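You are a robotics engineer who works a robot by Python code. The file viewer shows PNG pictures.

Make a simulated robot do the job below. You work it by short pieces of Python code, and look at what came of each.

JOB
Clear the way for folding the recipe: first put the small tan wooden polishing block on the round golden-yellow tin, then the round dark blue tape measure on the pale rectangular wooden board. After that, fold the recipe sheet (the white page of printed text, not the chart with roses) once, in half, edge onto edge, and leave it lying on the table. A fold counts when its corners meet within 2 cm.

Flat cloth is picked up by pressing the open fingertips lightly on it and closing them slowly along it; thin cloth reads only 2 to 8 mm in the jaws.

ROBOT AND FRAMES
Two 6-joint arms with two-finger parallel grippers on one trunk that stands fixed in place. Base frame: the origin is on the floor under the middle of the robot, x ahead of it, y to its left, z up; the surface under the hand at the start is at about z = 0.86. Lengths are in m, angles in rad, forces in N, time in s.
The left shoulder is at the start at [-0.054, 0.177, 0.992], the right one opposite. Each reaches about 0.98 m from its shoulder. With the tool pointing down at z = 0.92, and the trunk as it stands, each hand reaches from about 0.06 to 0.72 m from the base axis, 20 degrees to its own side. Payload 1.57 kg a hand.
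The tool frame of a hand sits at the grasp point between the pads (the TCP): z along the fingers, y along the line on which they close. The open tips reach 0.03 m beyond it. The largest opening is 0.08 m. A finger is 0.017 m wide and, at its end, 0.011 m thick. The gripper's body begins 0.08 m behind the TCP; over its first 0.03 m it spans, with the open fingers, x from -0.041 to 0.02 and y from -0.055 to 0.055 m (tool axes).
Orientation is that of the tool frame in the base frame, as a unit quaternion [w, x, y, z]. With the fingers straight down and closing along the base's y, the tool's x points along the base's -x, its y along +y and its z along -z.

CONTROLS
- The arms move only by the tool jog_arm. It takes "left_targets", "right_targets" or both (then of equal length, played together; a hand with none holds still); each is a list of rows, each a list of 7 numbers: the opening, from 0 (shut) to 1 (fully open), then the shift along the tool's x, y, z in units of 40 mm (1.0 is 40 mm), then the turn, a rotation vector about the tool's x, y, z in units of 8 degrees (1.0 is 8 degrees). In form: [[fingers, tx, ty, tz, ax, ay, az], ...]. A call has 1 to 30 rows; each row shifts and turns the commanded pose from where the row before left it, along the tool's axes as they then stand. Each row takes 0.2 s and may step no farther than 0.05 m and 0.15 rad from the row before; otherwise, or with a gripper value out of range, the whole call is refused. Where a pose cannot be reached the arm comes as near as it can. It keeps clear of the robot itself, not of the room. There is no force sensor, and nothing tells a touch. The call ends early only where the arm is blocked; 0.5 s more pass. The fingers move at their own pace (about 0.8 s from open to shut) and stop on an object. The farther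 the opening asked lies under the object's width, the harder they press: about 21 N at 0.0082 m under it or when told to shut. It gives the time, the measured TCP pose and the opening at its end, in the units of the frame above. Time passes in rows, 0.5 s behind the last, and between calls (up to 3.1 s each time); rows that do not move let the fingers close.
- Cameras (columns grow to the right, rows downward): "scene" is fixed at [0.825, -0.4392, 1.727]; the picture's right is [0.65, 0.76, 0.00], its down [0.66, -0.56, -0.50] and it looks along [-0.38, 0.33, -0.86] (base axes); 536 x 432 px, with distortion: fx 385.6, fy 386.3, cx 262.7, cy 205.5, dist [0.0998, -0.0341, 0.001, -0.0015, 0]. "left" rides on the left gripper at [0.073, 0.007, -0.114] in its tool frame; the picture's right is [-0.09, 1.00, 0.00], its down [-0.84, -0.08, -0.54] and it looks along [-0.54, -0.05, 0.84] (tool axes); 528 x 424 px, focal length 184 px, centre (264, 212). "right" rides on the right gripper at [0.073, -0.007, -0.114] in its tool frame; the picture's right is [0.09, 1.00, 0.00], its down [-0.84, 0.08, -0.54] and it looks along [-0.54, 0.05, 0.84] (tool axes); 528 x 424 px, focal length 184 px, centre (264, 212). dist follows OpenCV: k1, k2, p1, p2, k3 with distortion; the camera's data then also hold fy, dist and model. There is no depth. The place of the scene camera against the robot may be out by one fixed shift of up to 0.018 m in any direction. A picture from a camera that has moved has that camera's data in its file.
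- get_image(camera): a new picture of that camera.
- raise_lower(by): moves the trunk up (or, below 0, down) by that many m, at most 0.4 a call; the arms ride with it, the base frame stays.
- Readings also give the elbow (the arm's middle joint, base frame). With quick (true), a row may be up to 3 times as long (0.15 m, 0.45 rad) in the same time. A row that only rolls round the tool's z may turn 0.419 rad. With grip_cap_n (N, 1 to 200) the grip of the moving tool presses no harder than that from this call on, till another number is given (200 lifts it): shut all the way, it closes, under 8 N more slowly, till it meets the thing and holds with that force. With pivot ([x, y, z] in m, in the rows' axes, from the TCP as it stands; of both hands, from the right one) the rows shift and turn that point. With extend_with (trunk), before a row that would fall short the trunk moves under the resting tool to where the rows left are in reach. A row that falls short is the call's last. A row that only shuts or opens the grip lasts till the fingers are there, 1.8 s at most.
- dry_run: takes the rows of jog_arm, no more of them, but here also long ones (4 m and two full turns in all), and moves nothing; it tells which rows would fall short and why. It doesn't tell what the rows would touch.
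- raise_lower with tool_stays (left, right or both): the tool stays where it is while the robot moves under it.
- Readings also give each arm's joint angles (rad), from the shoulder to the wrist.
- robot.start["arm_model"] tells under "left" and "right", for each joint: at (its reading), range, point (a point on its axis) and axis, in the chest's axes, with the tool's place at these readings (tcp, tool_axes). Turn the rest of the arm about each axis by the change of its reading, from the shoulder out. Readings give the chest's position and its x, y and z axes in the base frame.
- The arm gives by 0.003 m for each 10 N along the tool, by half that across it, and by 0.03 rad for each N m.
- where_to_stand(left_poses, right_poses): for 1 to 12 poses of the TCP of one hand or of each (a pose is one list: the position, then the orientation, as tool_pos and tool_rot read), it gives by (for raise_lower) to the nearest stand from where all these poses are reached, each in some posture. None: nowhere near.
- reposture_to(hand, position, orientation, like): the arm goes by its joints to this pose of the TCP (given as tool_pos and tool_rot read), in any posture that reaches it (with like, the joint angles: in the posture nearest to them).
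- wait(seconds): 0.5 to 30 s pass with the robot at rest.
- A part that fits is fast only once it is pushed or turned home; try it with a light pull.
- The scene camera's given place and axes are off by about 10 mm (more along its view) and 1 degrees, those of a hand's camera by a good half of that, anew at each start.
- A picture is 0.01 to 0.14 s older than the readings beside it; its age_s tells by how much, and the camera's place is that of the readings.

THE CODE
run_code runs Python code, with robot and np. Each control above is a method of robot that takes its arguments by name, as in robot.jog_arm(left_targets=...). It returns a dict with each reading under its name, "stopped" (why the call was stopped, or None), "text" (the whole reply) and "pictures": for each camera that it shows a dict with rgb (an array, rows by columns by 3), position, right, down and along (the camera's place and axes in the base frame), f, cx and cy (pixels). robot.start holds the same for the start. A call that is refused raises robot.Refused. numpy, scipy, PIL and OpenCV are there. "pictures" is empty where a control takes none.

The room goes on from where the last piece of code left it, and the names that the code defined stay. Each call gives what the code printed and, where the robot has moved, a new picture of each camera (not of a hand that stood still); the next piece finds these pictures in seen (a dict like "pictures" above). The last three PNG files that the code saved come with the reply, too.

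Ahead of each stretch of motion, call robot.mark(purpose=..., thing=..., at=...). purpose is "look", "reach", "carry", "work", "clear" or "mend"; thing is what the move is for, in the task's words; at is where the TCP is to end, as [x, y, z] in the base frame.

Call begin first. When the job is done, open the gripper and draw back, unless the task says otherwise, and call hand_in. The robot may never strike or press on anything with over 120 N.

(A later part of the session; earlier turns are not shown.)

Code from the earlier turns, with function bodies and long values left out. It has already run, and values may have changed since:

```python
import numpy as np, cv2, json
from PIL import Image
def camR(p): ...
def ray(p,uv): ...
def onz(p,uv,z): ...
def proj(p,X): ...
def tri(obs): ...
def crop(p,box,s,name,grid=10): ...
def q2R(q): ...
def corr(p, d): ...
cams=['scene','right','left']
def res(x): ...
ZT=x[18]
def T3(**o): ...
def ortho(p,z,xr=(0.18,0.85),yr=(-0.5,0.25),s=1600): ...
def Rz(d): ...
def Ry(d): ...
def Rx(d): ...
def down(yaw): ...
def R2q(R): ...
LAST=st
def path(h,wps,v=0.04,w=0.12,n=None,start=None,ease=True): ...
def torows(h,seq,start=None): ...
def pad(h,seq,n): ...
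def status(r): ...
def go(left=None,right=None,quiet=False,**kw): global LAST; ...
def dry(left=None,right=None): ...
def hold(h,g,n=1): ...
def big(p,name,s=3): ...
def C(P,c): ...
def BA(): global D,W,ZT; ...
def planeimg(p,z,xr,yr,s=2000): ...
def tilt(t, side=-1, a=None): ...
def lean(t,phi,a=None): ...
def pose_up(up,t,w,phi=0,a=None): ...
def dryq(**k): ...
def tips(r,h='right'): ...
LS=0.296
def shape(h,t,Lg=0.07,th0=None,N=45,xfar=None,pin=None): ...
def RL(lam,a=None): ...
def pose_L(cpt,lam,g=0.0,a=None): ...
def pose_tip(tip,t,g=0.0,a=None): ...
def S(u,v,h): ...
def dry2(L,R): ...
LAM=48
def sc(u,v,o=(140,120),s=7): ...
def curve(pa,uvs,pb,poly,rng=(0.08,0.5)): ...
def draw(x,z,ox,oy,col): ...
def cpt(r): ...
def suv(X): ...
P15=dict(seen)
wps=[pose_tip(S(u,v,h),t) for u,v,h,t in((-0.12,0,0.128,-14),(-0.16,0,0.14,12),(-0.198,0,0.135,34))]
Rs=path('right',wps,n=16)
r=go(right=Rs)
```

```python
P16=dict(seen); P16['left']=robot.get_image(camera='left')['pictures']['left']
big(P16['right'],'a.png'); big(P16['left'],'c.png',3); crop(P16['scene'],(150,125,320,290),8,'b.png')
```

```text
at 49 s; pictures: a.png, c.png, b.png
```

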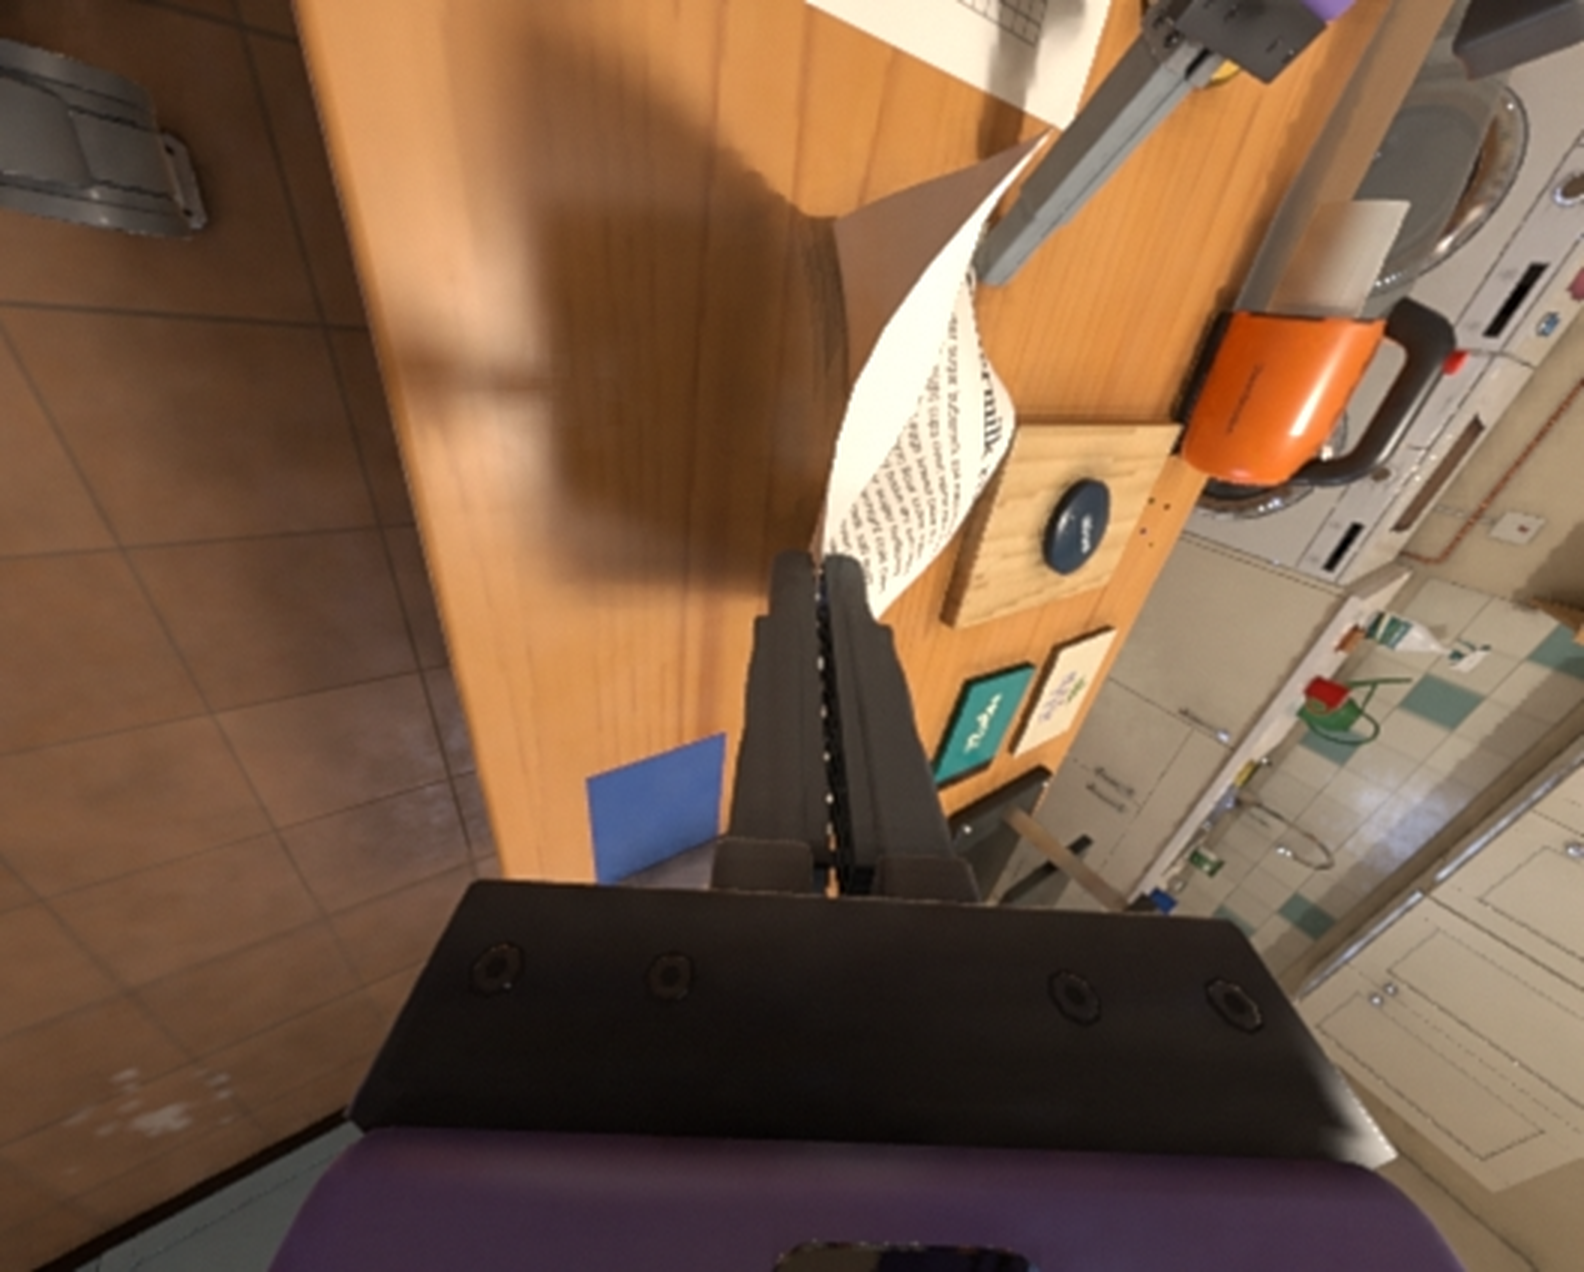

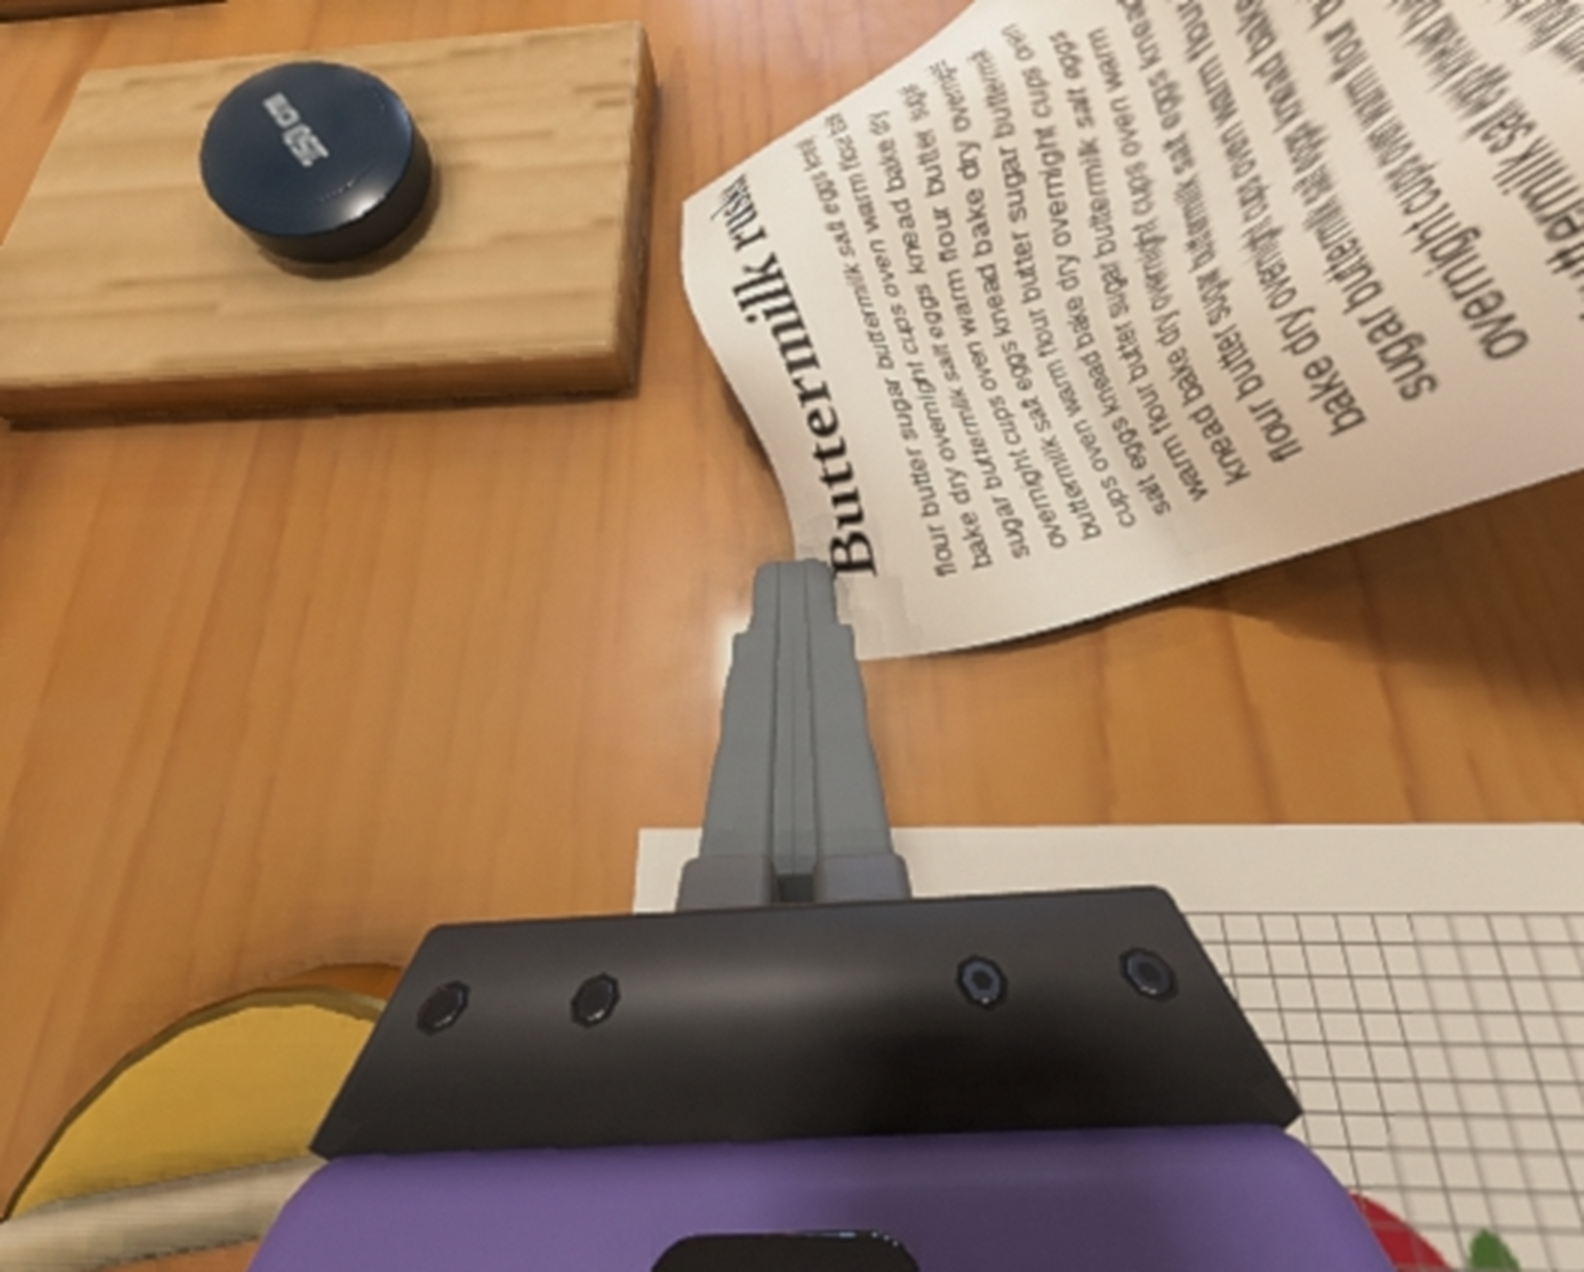

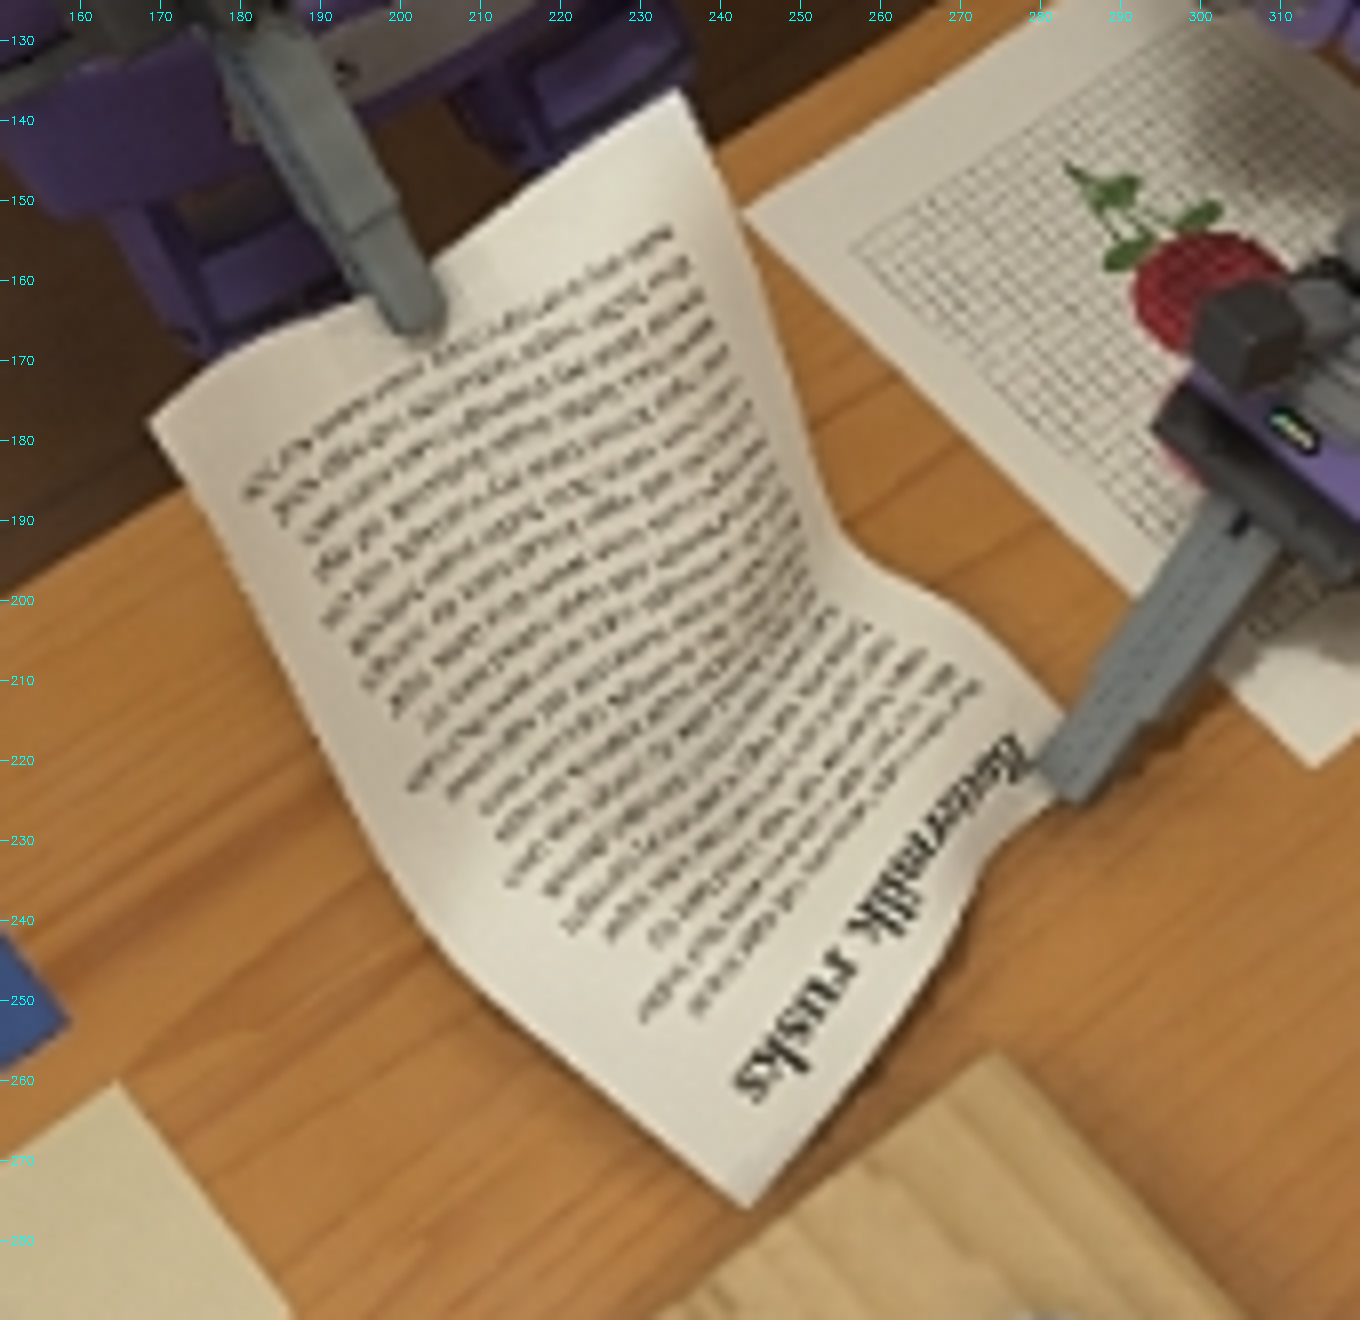

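```python
Ls=path('left',[pose_L(S(0.0,0.095,0.015),LAM),pose_L(S(0.0,0.11,0.06),LAM)],n=5)
robot.mark(purpose='mend',thing='recipe sheet',at=list(map(float,Ls[-1][0])))
r=go(left=Ls)
```

```text
left pos [ 0.5028 -0.0575  0.9477] err [-0.   1.6  1.3] rot err [-0.02  0.19  0.37] w 0.0001 q [-0.134, 0.44, 0.0, 2.002, 0.829, 1.34, 1.592]
right pos [ 0.2937 -0.1969  1.0189] err [-0.5 -1.4 -1. ] rot err [-0.06 -0.13  0.04] w 0.0018 q [0.131, -0.698, 0.0, 1.646, 0.152, 0.845, 1.333]
t 50.3 stopped None chest [-0.0851, -0.0002, 0.9978]
at 50 s; pictures: scene, left
```

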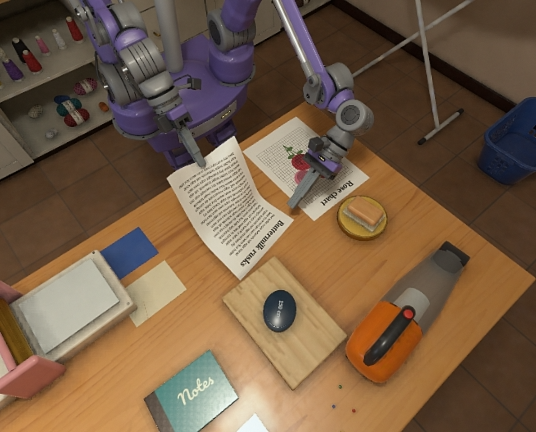

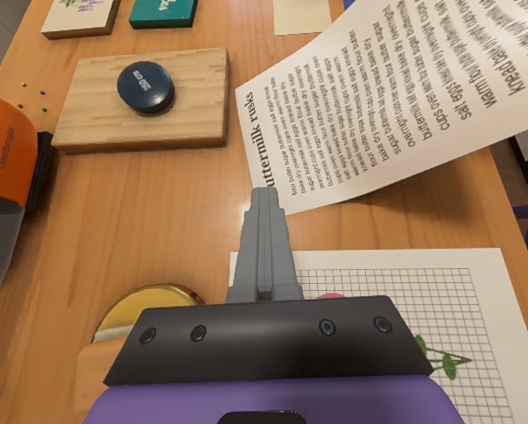

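```python
def snap():
    P={c:robot.get_image(camera=c)['pictures'][c] for c in cams}; return P
P17=snap()
big(P17['right'],'a.png'); big(P17['left'],'c.png',3); crop(P17['scene'],(150,125,320,290),8,'b.png')
```

```text
at 50 s; pictures: a.png, c.png, b.png
```

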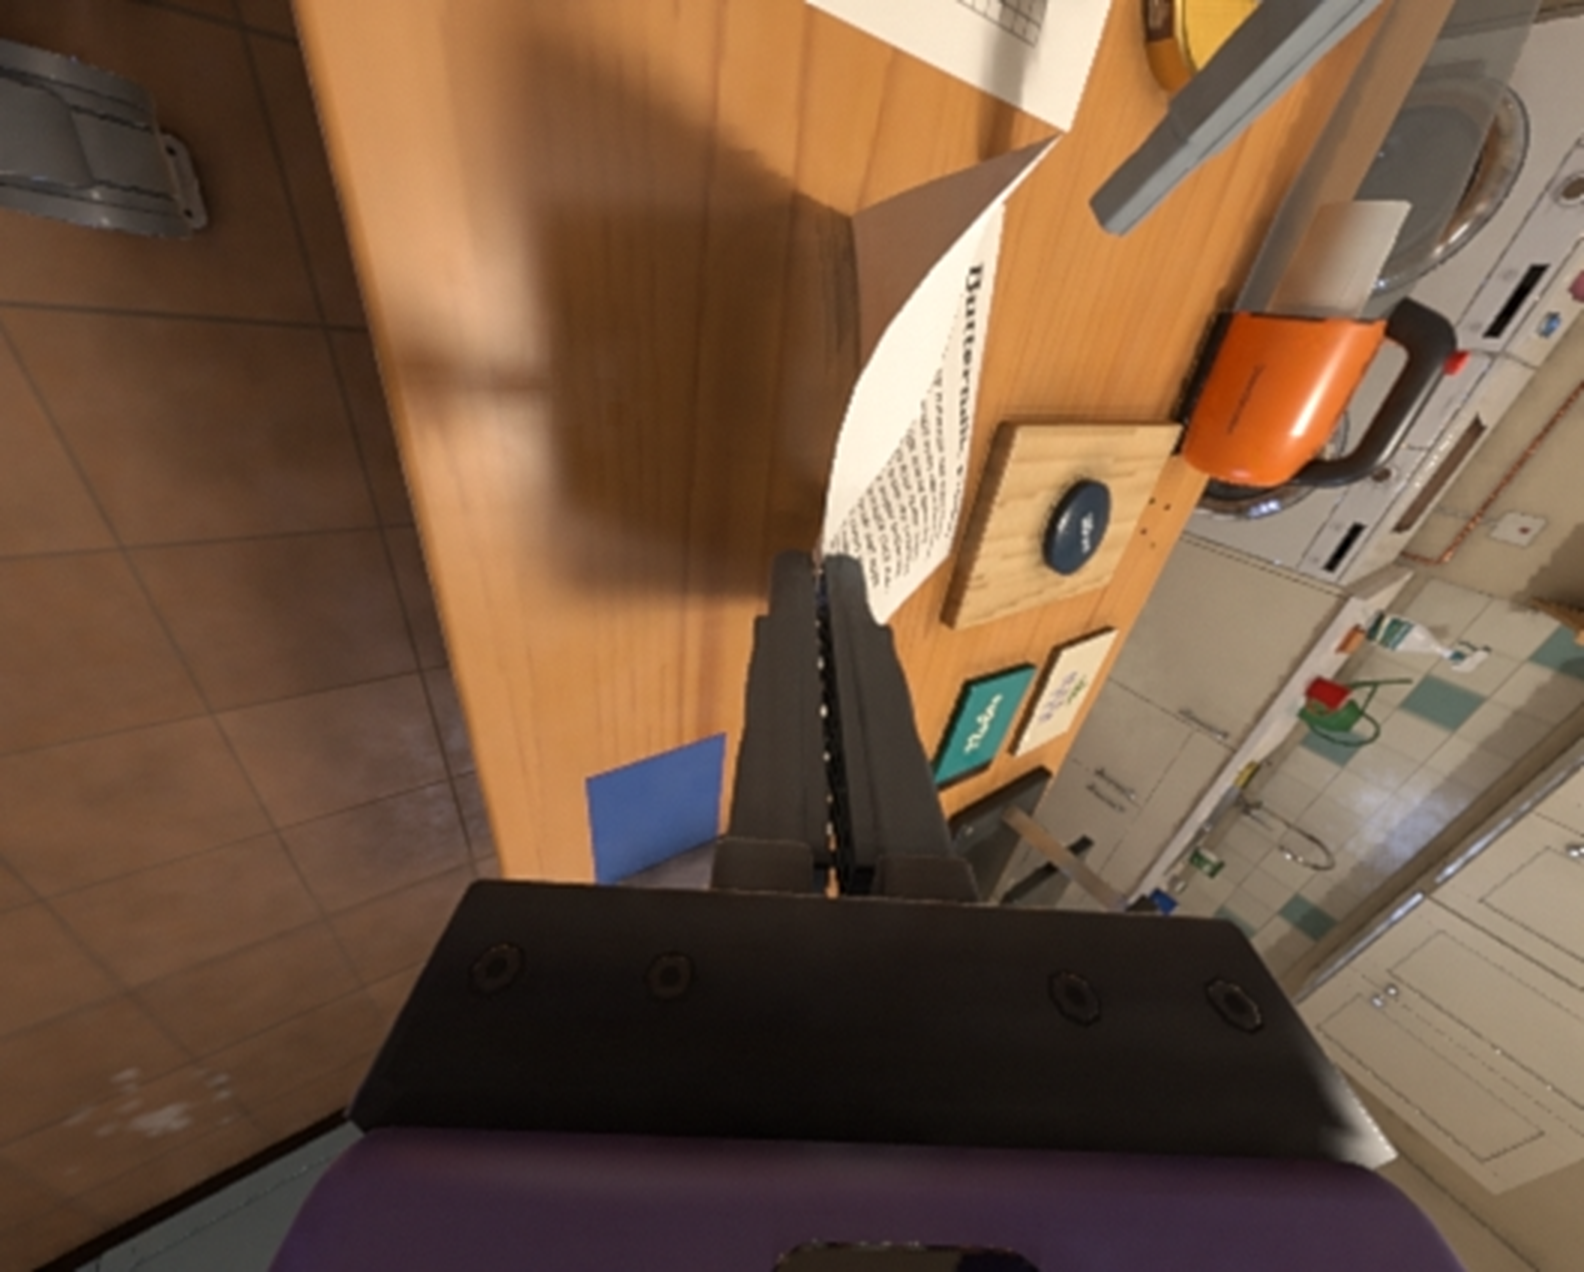

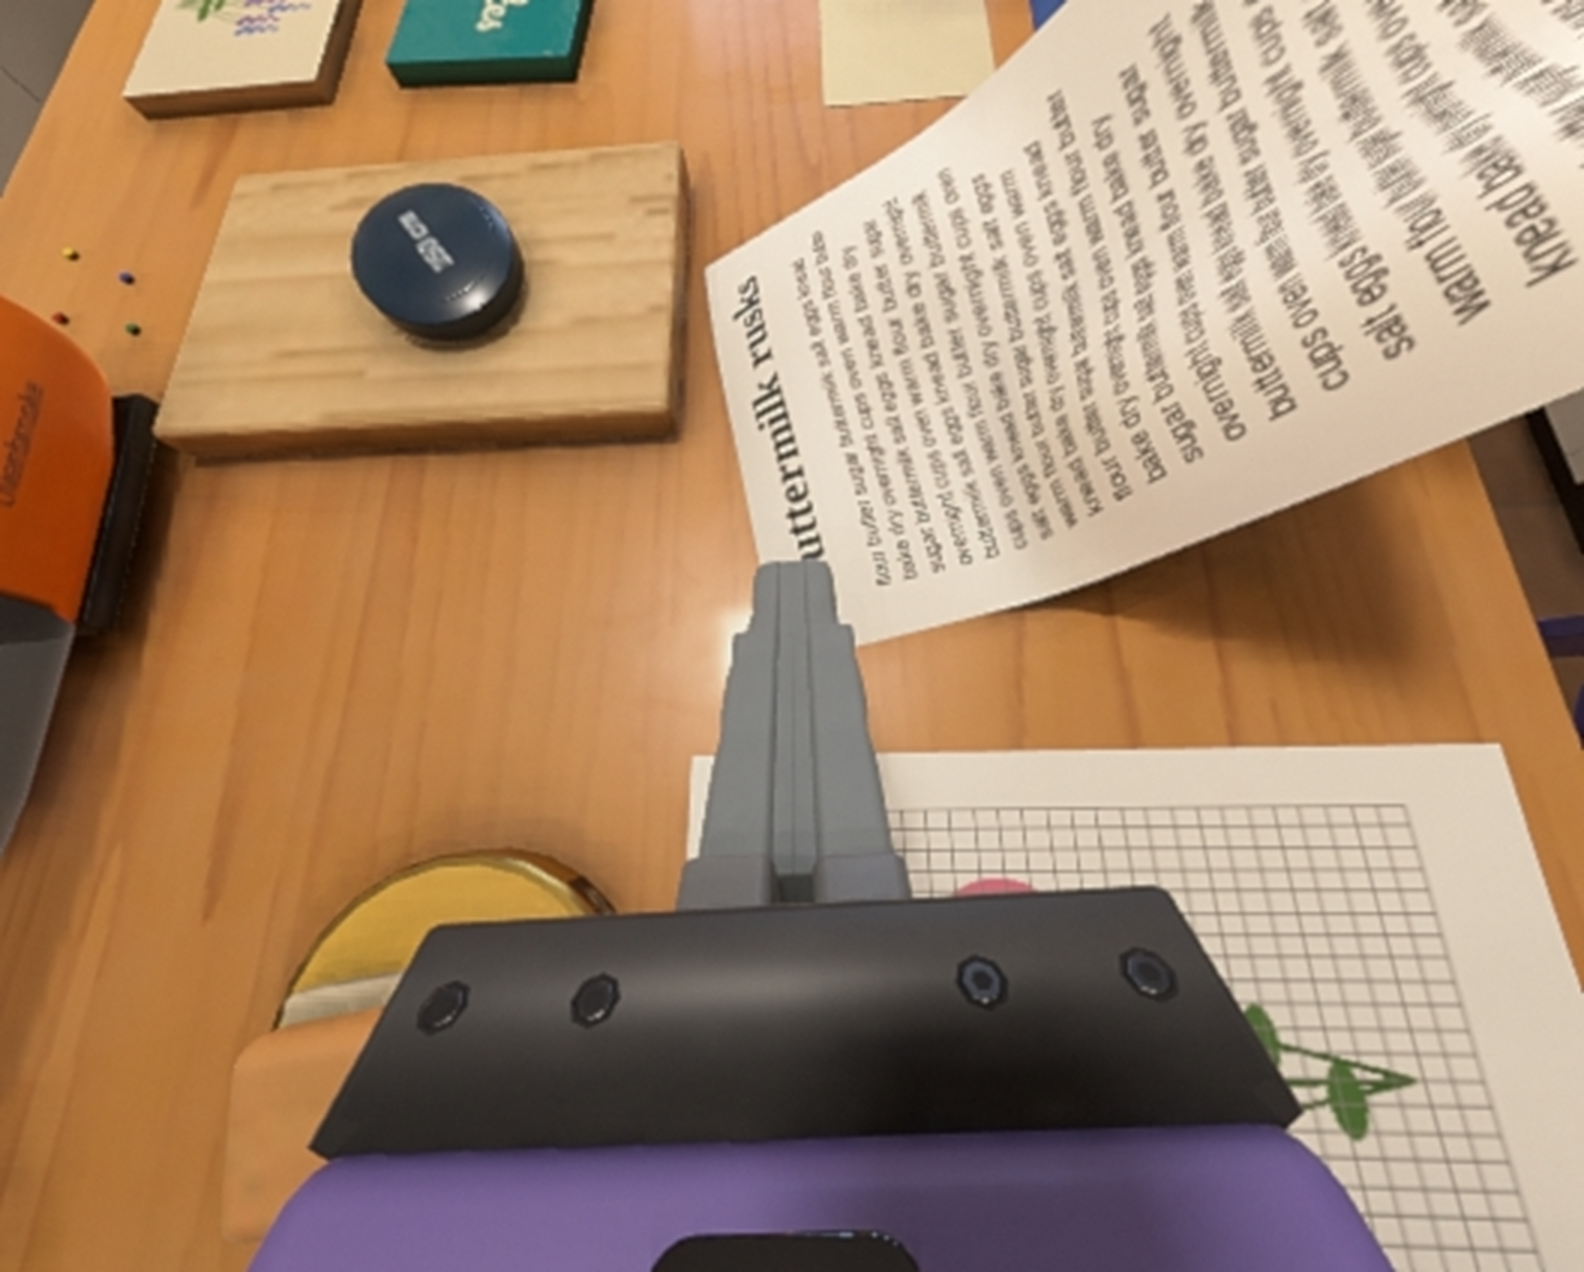

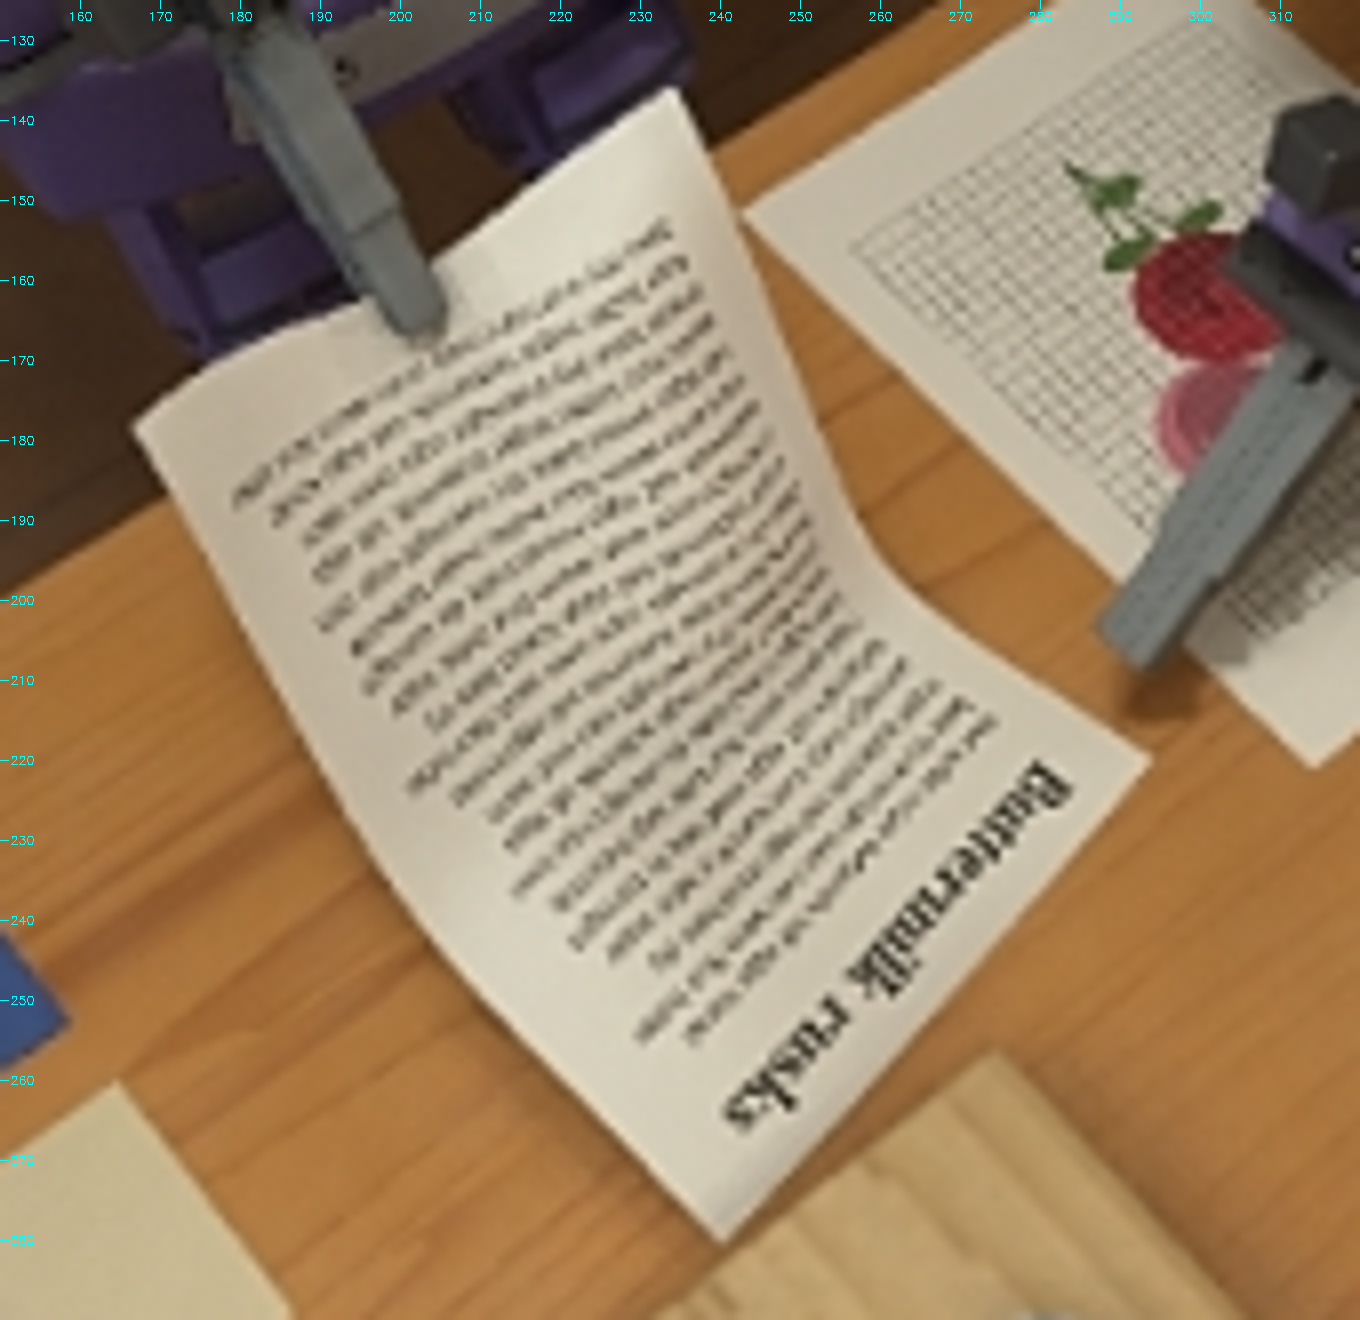

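```python
Rr_,Ll_,Ss_=C(P17,'right'),C(P17,'left'),C(P17,'scene')
def sc(u,v,o=(150,125),s=8): return np.array([u,v])/s+o
print('FL',onz(Ss_,sc(1153,762),ZT),'FR',onz(Ss_,sc(722,1243),ZT),onz(Ll_,np.array((705,270))/3,ZT))
print('NL',tri([(Rr_,np.array((1062,135))/3),(Ss_,sc(676,86))]))
def toolframe(r,h='right'): return np.array(r[h+'_tool_pos']),q2R(np.array(r[h+'_tool_rot']))
pt,Rt=toolframe(LAST)
def onpad(p,uv,pt,Rt):
    d=ray(p,uv);o=p['position']; s=((pt-o)@Rt[:,1])/(d@Rt[:,1]); return (o+s*d-pt)@Rt
for uv in[(676,86),(600,140),(520,200),(470,235),(440,256),(360,299),(320,315),(280,331),(215,363),(132,428)]: print(uv,onpad(Ss_,sc(*uv),pt,Rt))
print('finger corners in crop',[(proj(Ss_,pt+Rt@np.array([x,y,0.03]))-(150,125))*8 for x in(-0.0085,0.0085) for y in(0.001,0.011)])
le=[sc(*p) for p in[(676,86),(740,212),(800,375),(860,515),(900,578),(1000,660),(1153,762)]]
print(curve(Ll_,[np.array(p)/3 for p in[(870,641),(950,622),(1050,597),(1150,565),(1250,527),(1400,466),(1580,393)]],Ss_,le))
re=[sc(*p) for p in[(132,428),(230,600),(320,755),(400,900),(470,990),(580,1100),(722,1243)]]
print(curve(Ll_,[np.array(p)/3 for p in[(710,268),(780,222),(860,170),(930,128),(1000,68),(1072,2)]],Ss_,re))
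print('board base',[onz(Ll_,np.array(p)/3,ZT)[:2] for p in[(676,441),(691,175),(195,463)]],[onz(Rr_,np.array(p)/3,ZT)[:2] for p in[(1000,421),(943,615)]])
print(tips(LAST))
```

```text
FL [ 0.5138 -0.0721  0.8597] FR [ 0.5512 -0.2777  0.8597] [ 0.5511 -0.2756  0.8597]
NL (array([ 0.3182, -0.1001,  1.0326]), [array([ 1.5, -2.5]), array([-0.3,  0.3])])
(676, 86) [0.1109 0.     0.0164]
(600, 140) [0.0802 0.     0.0169]
(520, 200) [0.0482 0.     0.0183]
(470, 235) [0.029  0.     0.0185]
(440, 256) [0.0176 0.     0.0187]
(360, 299) [-0.0104  0.      0.0158]
(320, 315) [-0.0233  0.      0.013 ]
(280, 331) [-0.0361  0.      0.0103]
(215, 363) [-0.0573  0.      0.0074]
(132, 428) [-0.0873  0.      0.0097]
finger corners in crop [array([389.6445, 336.3042]), array([404.2167, 341.4767]), array([435.1179, 305.0732]), array([449.9758, 309.9409])]
[[ 0.4777 -0.0798  0.8601  0.1899]
 [ 0.4456 -0.0864  0.8616  0.0355]
 [ 0.4087 -0.0929  0.87    0.0801]
 [ 0.3858 -0.0942  0.8971  0.0976]
 [ 0.3719 -0.0947  0.9234  0.0403]
 [ 0.3584 -0.0955  0.9529  0.0556]
 [ 0.3483 -0.0958  0.9772  0.1472]]
[[ 0.5488 -0.2777  0.8588  0.0082]
 [ 0.5118 -0.2842  0.8749  0.1882]
 [ 0.4743 -0.2904  0.8911  0.022 ]
 [ 0.4451 -0.2941  0.9033  0.0587]
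 [ 0.421  -0.2951  0.9215  0.1035]
 [ 0.4015 -0.2931  0.9402  0.0978]]
board base [array([ 0.5617, -0.1773]), array([ 0.5606, -0.3406]), array([ 0.7982, -0.178 ])] [array([ 0.5663, -0.1814]), array([ 0.5683, -0.3347])]
(array([ 0.3113, -0.1961,  0.9946]), array([ 0.3098, -0.1962,  0.9936]))
at 50 s; pictures: none, as the robot has not moved
```

```python
GR=0.015
th=0.0; U=np.array([1.,0,0]); V=np.array([0,1.,0]); Fm=np.array([0.561,-0.24,0.860])
img=np.full((900,1500,3),255,'u1')
for Lg,col in((0.04,(255,0,0)),(0.055,(0,150,0)),(0.075,(0,0,255)),(0.1,(0,0,0))):
    x,z,a,k=shape(0.134,34,Lg); print(Lg,'free reach',x[-1]); draw(x-0.222,z,0,400,col)
for x,z in((0.4456,0.8616),(0.4087,0.87),(0.3858,0.897),(0.3719,0.9234),(0.3584,0.953),(0.3483,0.977)): cv2.circle(img,(int((x+0.015-0.5325+0.3)*2200),int(400-(z-0.86)*2200)),3,(200,0,200),-1)
arc=[(-0.225,0.125,30),(-0.19,0.13,18),(-0.155,0.135,-2),(-0.12,0.125,-20),(-0.085,0.105,-30),(-0.055,0.08,-30),(-0.035,0.055,-30),(-0.022,0.032,-30)]
for Lg,ox,oy in((0.075,750,400),(0.1,750,850)):
    a=None
    for u,h,t in arc:
        x,z,a,k=shape(h,t,Lg,a,xfar=-u); draw(x+u,z,ox,oy,(0,0,200))
        w=1/Lg**3; H=4e6*(x[-1]+u); Nn=-4e6*np.minimum(z[1:],0).sum()
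        print(Lg,u,h,t,'k0 %.0f kmax %.0f kmin %.0f'%(k[0],k.max(),k.min()),'H/W %.2f N/W %.2f'%(H/(w*LS),Nn/(w*LS)),'back %.3f top %.3f'%((x+u).min(),z.max()))
Image.fromarray(img).save('a.png')
print(dryq(right=[pose_tip(S(u,0,h),t) for u,h,t in arc]))
print(dryq(right=[pose_tip(S(u,0,h),t) for u,h,t in arc+[(-0.01,0.03,-30),(0.0,0.06,-25)]]))
```

```text
0.04 free reach 0.1915383459200762
0.055 free reach 0.20586671427268158
0.075 free reach 0.21764732473703438
0.1 free reach 0.2258268851496854
0.075 -0.225 0.125 30 k0 -2 kmax 8 kmin -2 H/W -0.09 N/W 0.42 back -0.225 top 0.125
0.075 -0.19 0.13 18 k0 -11 kmax 16 kmin -11 H/W 0.41 N/W 0.89 back -0.190 top 0.130
0.075 -0.155 0.135 -2 k0 -12 kmax 20 kmin -12 H/W 0.41 N/W 1.03 back -0.169 top 0.135
0.075 -0.12 0.125 -20 k0 -15 kmax 26 kmin -15 H/W 0.41 N/W 1.27 back -0.163 top 0.125
0.075 -0.085 0.105 -30 k0 -23 kmax 33 kmin -23 H/W 0.33 N/W 1.57 back -0.157 top 0.105
0.075 -0.055 0.08 -30 k0 -33 kmax 41 kmin -33 H/W 0.15 N/W 1.82 back -0.150 top 0.080
0.075 -0.035 0.055 -30 k0 -40 kmax 47 kmin -40 H/W -0.08 N/W 1.94 back -0.142 top 0.055
0.075 -0.022 0.032 -30 k0 -44 kmax 51 kmin -44 H/W -0.28 N/W 1.97 back -0.134 top 0.045
0.1 -0.225 0.125 30 k0 -2 kmax 8 kmin -2 H/W 0.25 N/W 0.62 back -0.225 top 0.125
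0.1 -0.19 0.13 18 k0 -11 kmax 16 kmin -11 H/W 1.05 N/W 1.49 back -0.190 top 0.130
0.1 -0.155 0.135 -2 k0 -12 kmax 19 kmin -12 H/W 0.95 N/W 1.74 back -0.169 top 0.135
0.1 -0.12 0.125 -20 k0 -16 kmax 25 kmin -16 H/W 0.86 N/W 2.21 back -0.163 top 0.125
0.1 -0.085 0.105 -30 k0 -25 kmax 33 kmin -25 H/W 0.63 N/W 2.82 back -0.157 top 0.105
0.1 -0.055 0.08 -30 k0 -35 kmax 40 kmin -35 H/W 0.19 N/W 3.36 back -0.149 top 0.080
0.1 -0.035 0.055 -30 k0 -42 kmax 46 kmin -42 H/W -0.31 N/W 3.61 back -0.142 top 0.055
0.1 -0.022 0.032 -30 k0 -46 kmax 49 kmin -46 H/W -0.78 N/W 3.67 back -0.134 top 0.047
every row is in reach
every row is in reach
at 50 s; pictures: scene, a.png
```

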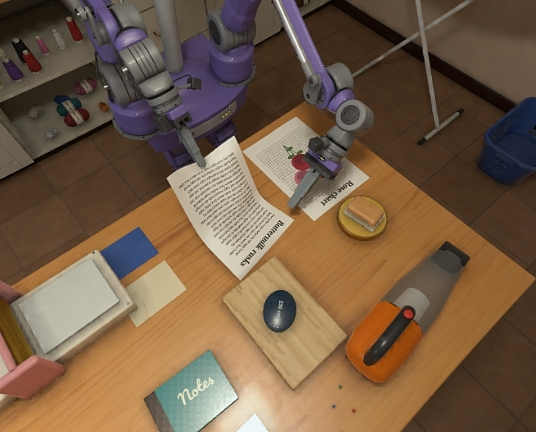

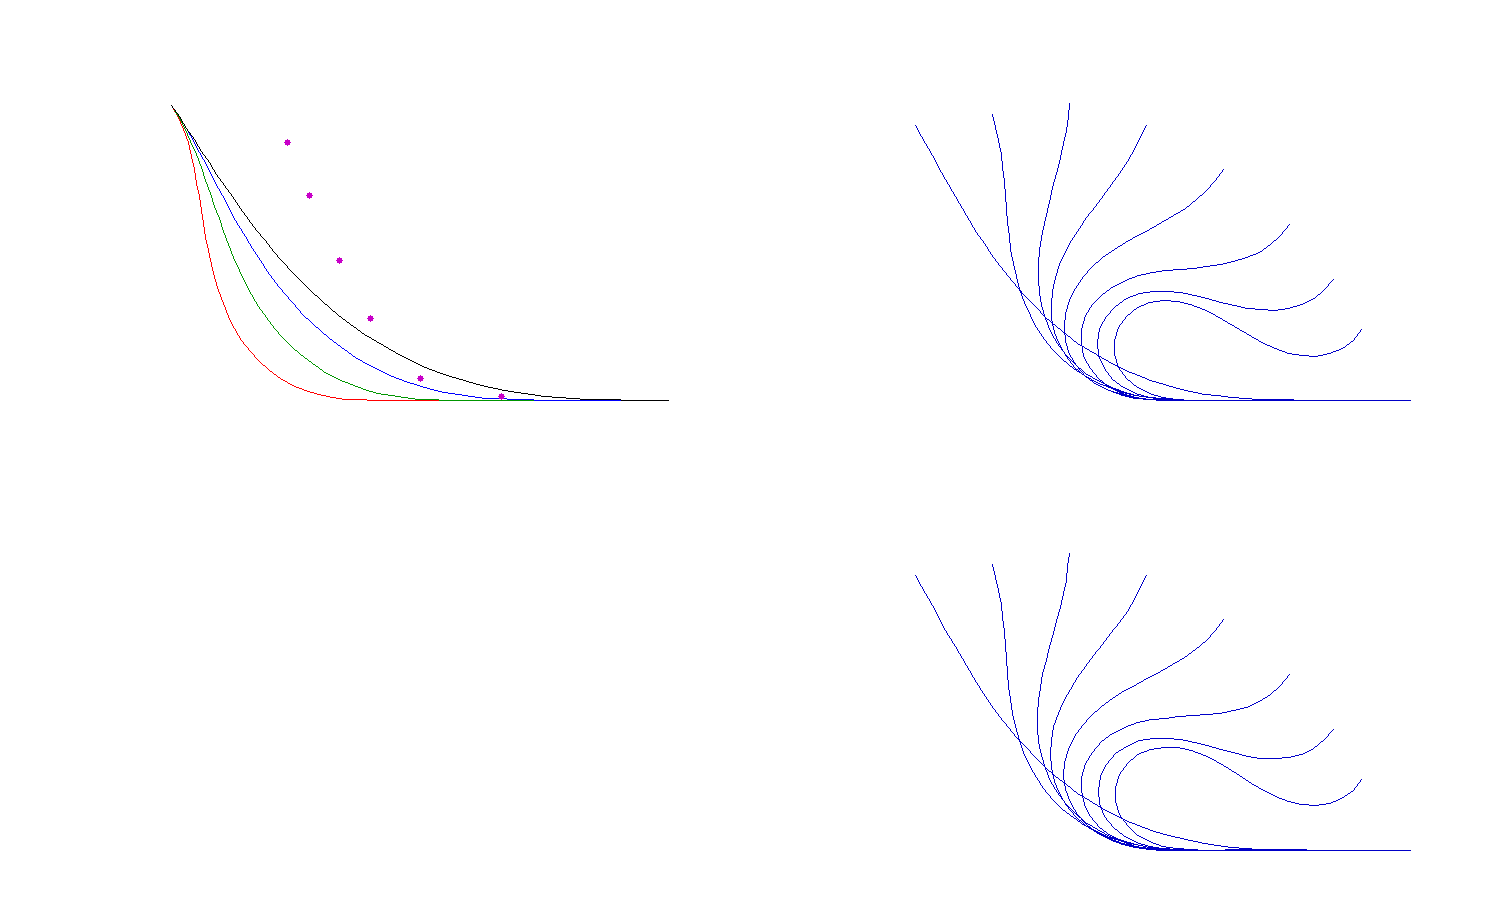

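```python
wps=[pose_tip([0.303,-0.222,0.998],33,a=-2),pose_tip([0.312,-0.243,0.997],32,a=-4),pose_tip([0.348,-0.24,0.990],27,a=0)]
Rs=path('right',wps,n=14)
print(dryq(right=Rs))
robot.mark(purpose='work',thing='recipe sheet',at=list(map(float,Rs[-1][0])))
r=go(right=Rs); print(suv(tips(r)[0]))
P18=snap()
big(P18['right'],'a.png',2); big(P18['left'],'c.png',3); crop(P18['scene'],(150,140,320,305),8,'b.png')
```

```text
every row is in reach
left pos [ 0.5034 -0.0581  0.9465] err [0.6 1.  0.1] rot err [-0.02  0.19  0.37] w 0.0001 q [-0.134, 0.442, 0.0, 2.002, 0.829, 1.34, 1.592]
right pos [ 0.3343 -0.241   1.017 ] err [-0.1 -1.   0.3] rot err [ 0.04 -0.25  0.18] w 0.0018 q [0.251, -0.457, 0.0, 1.726, 0.176, 0.974, 1.262]
t 53.4 stopped None chest [-0.0849, -0.0002, 0.9979]
[-0.2122 -0.0009  0.1307]
at 54 s; pictures: scene, right, a.png, c.png, b.png
```

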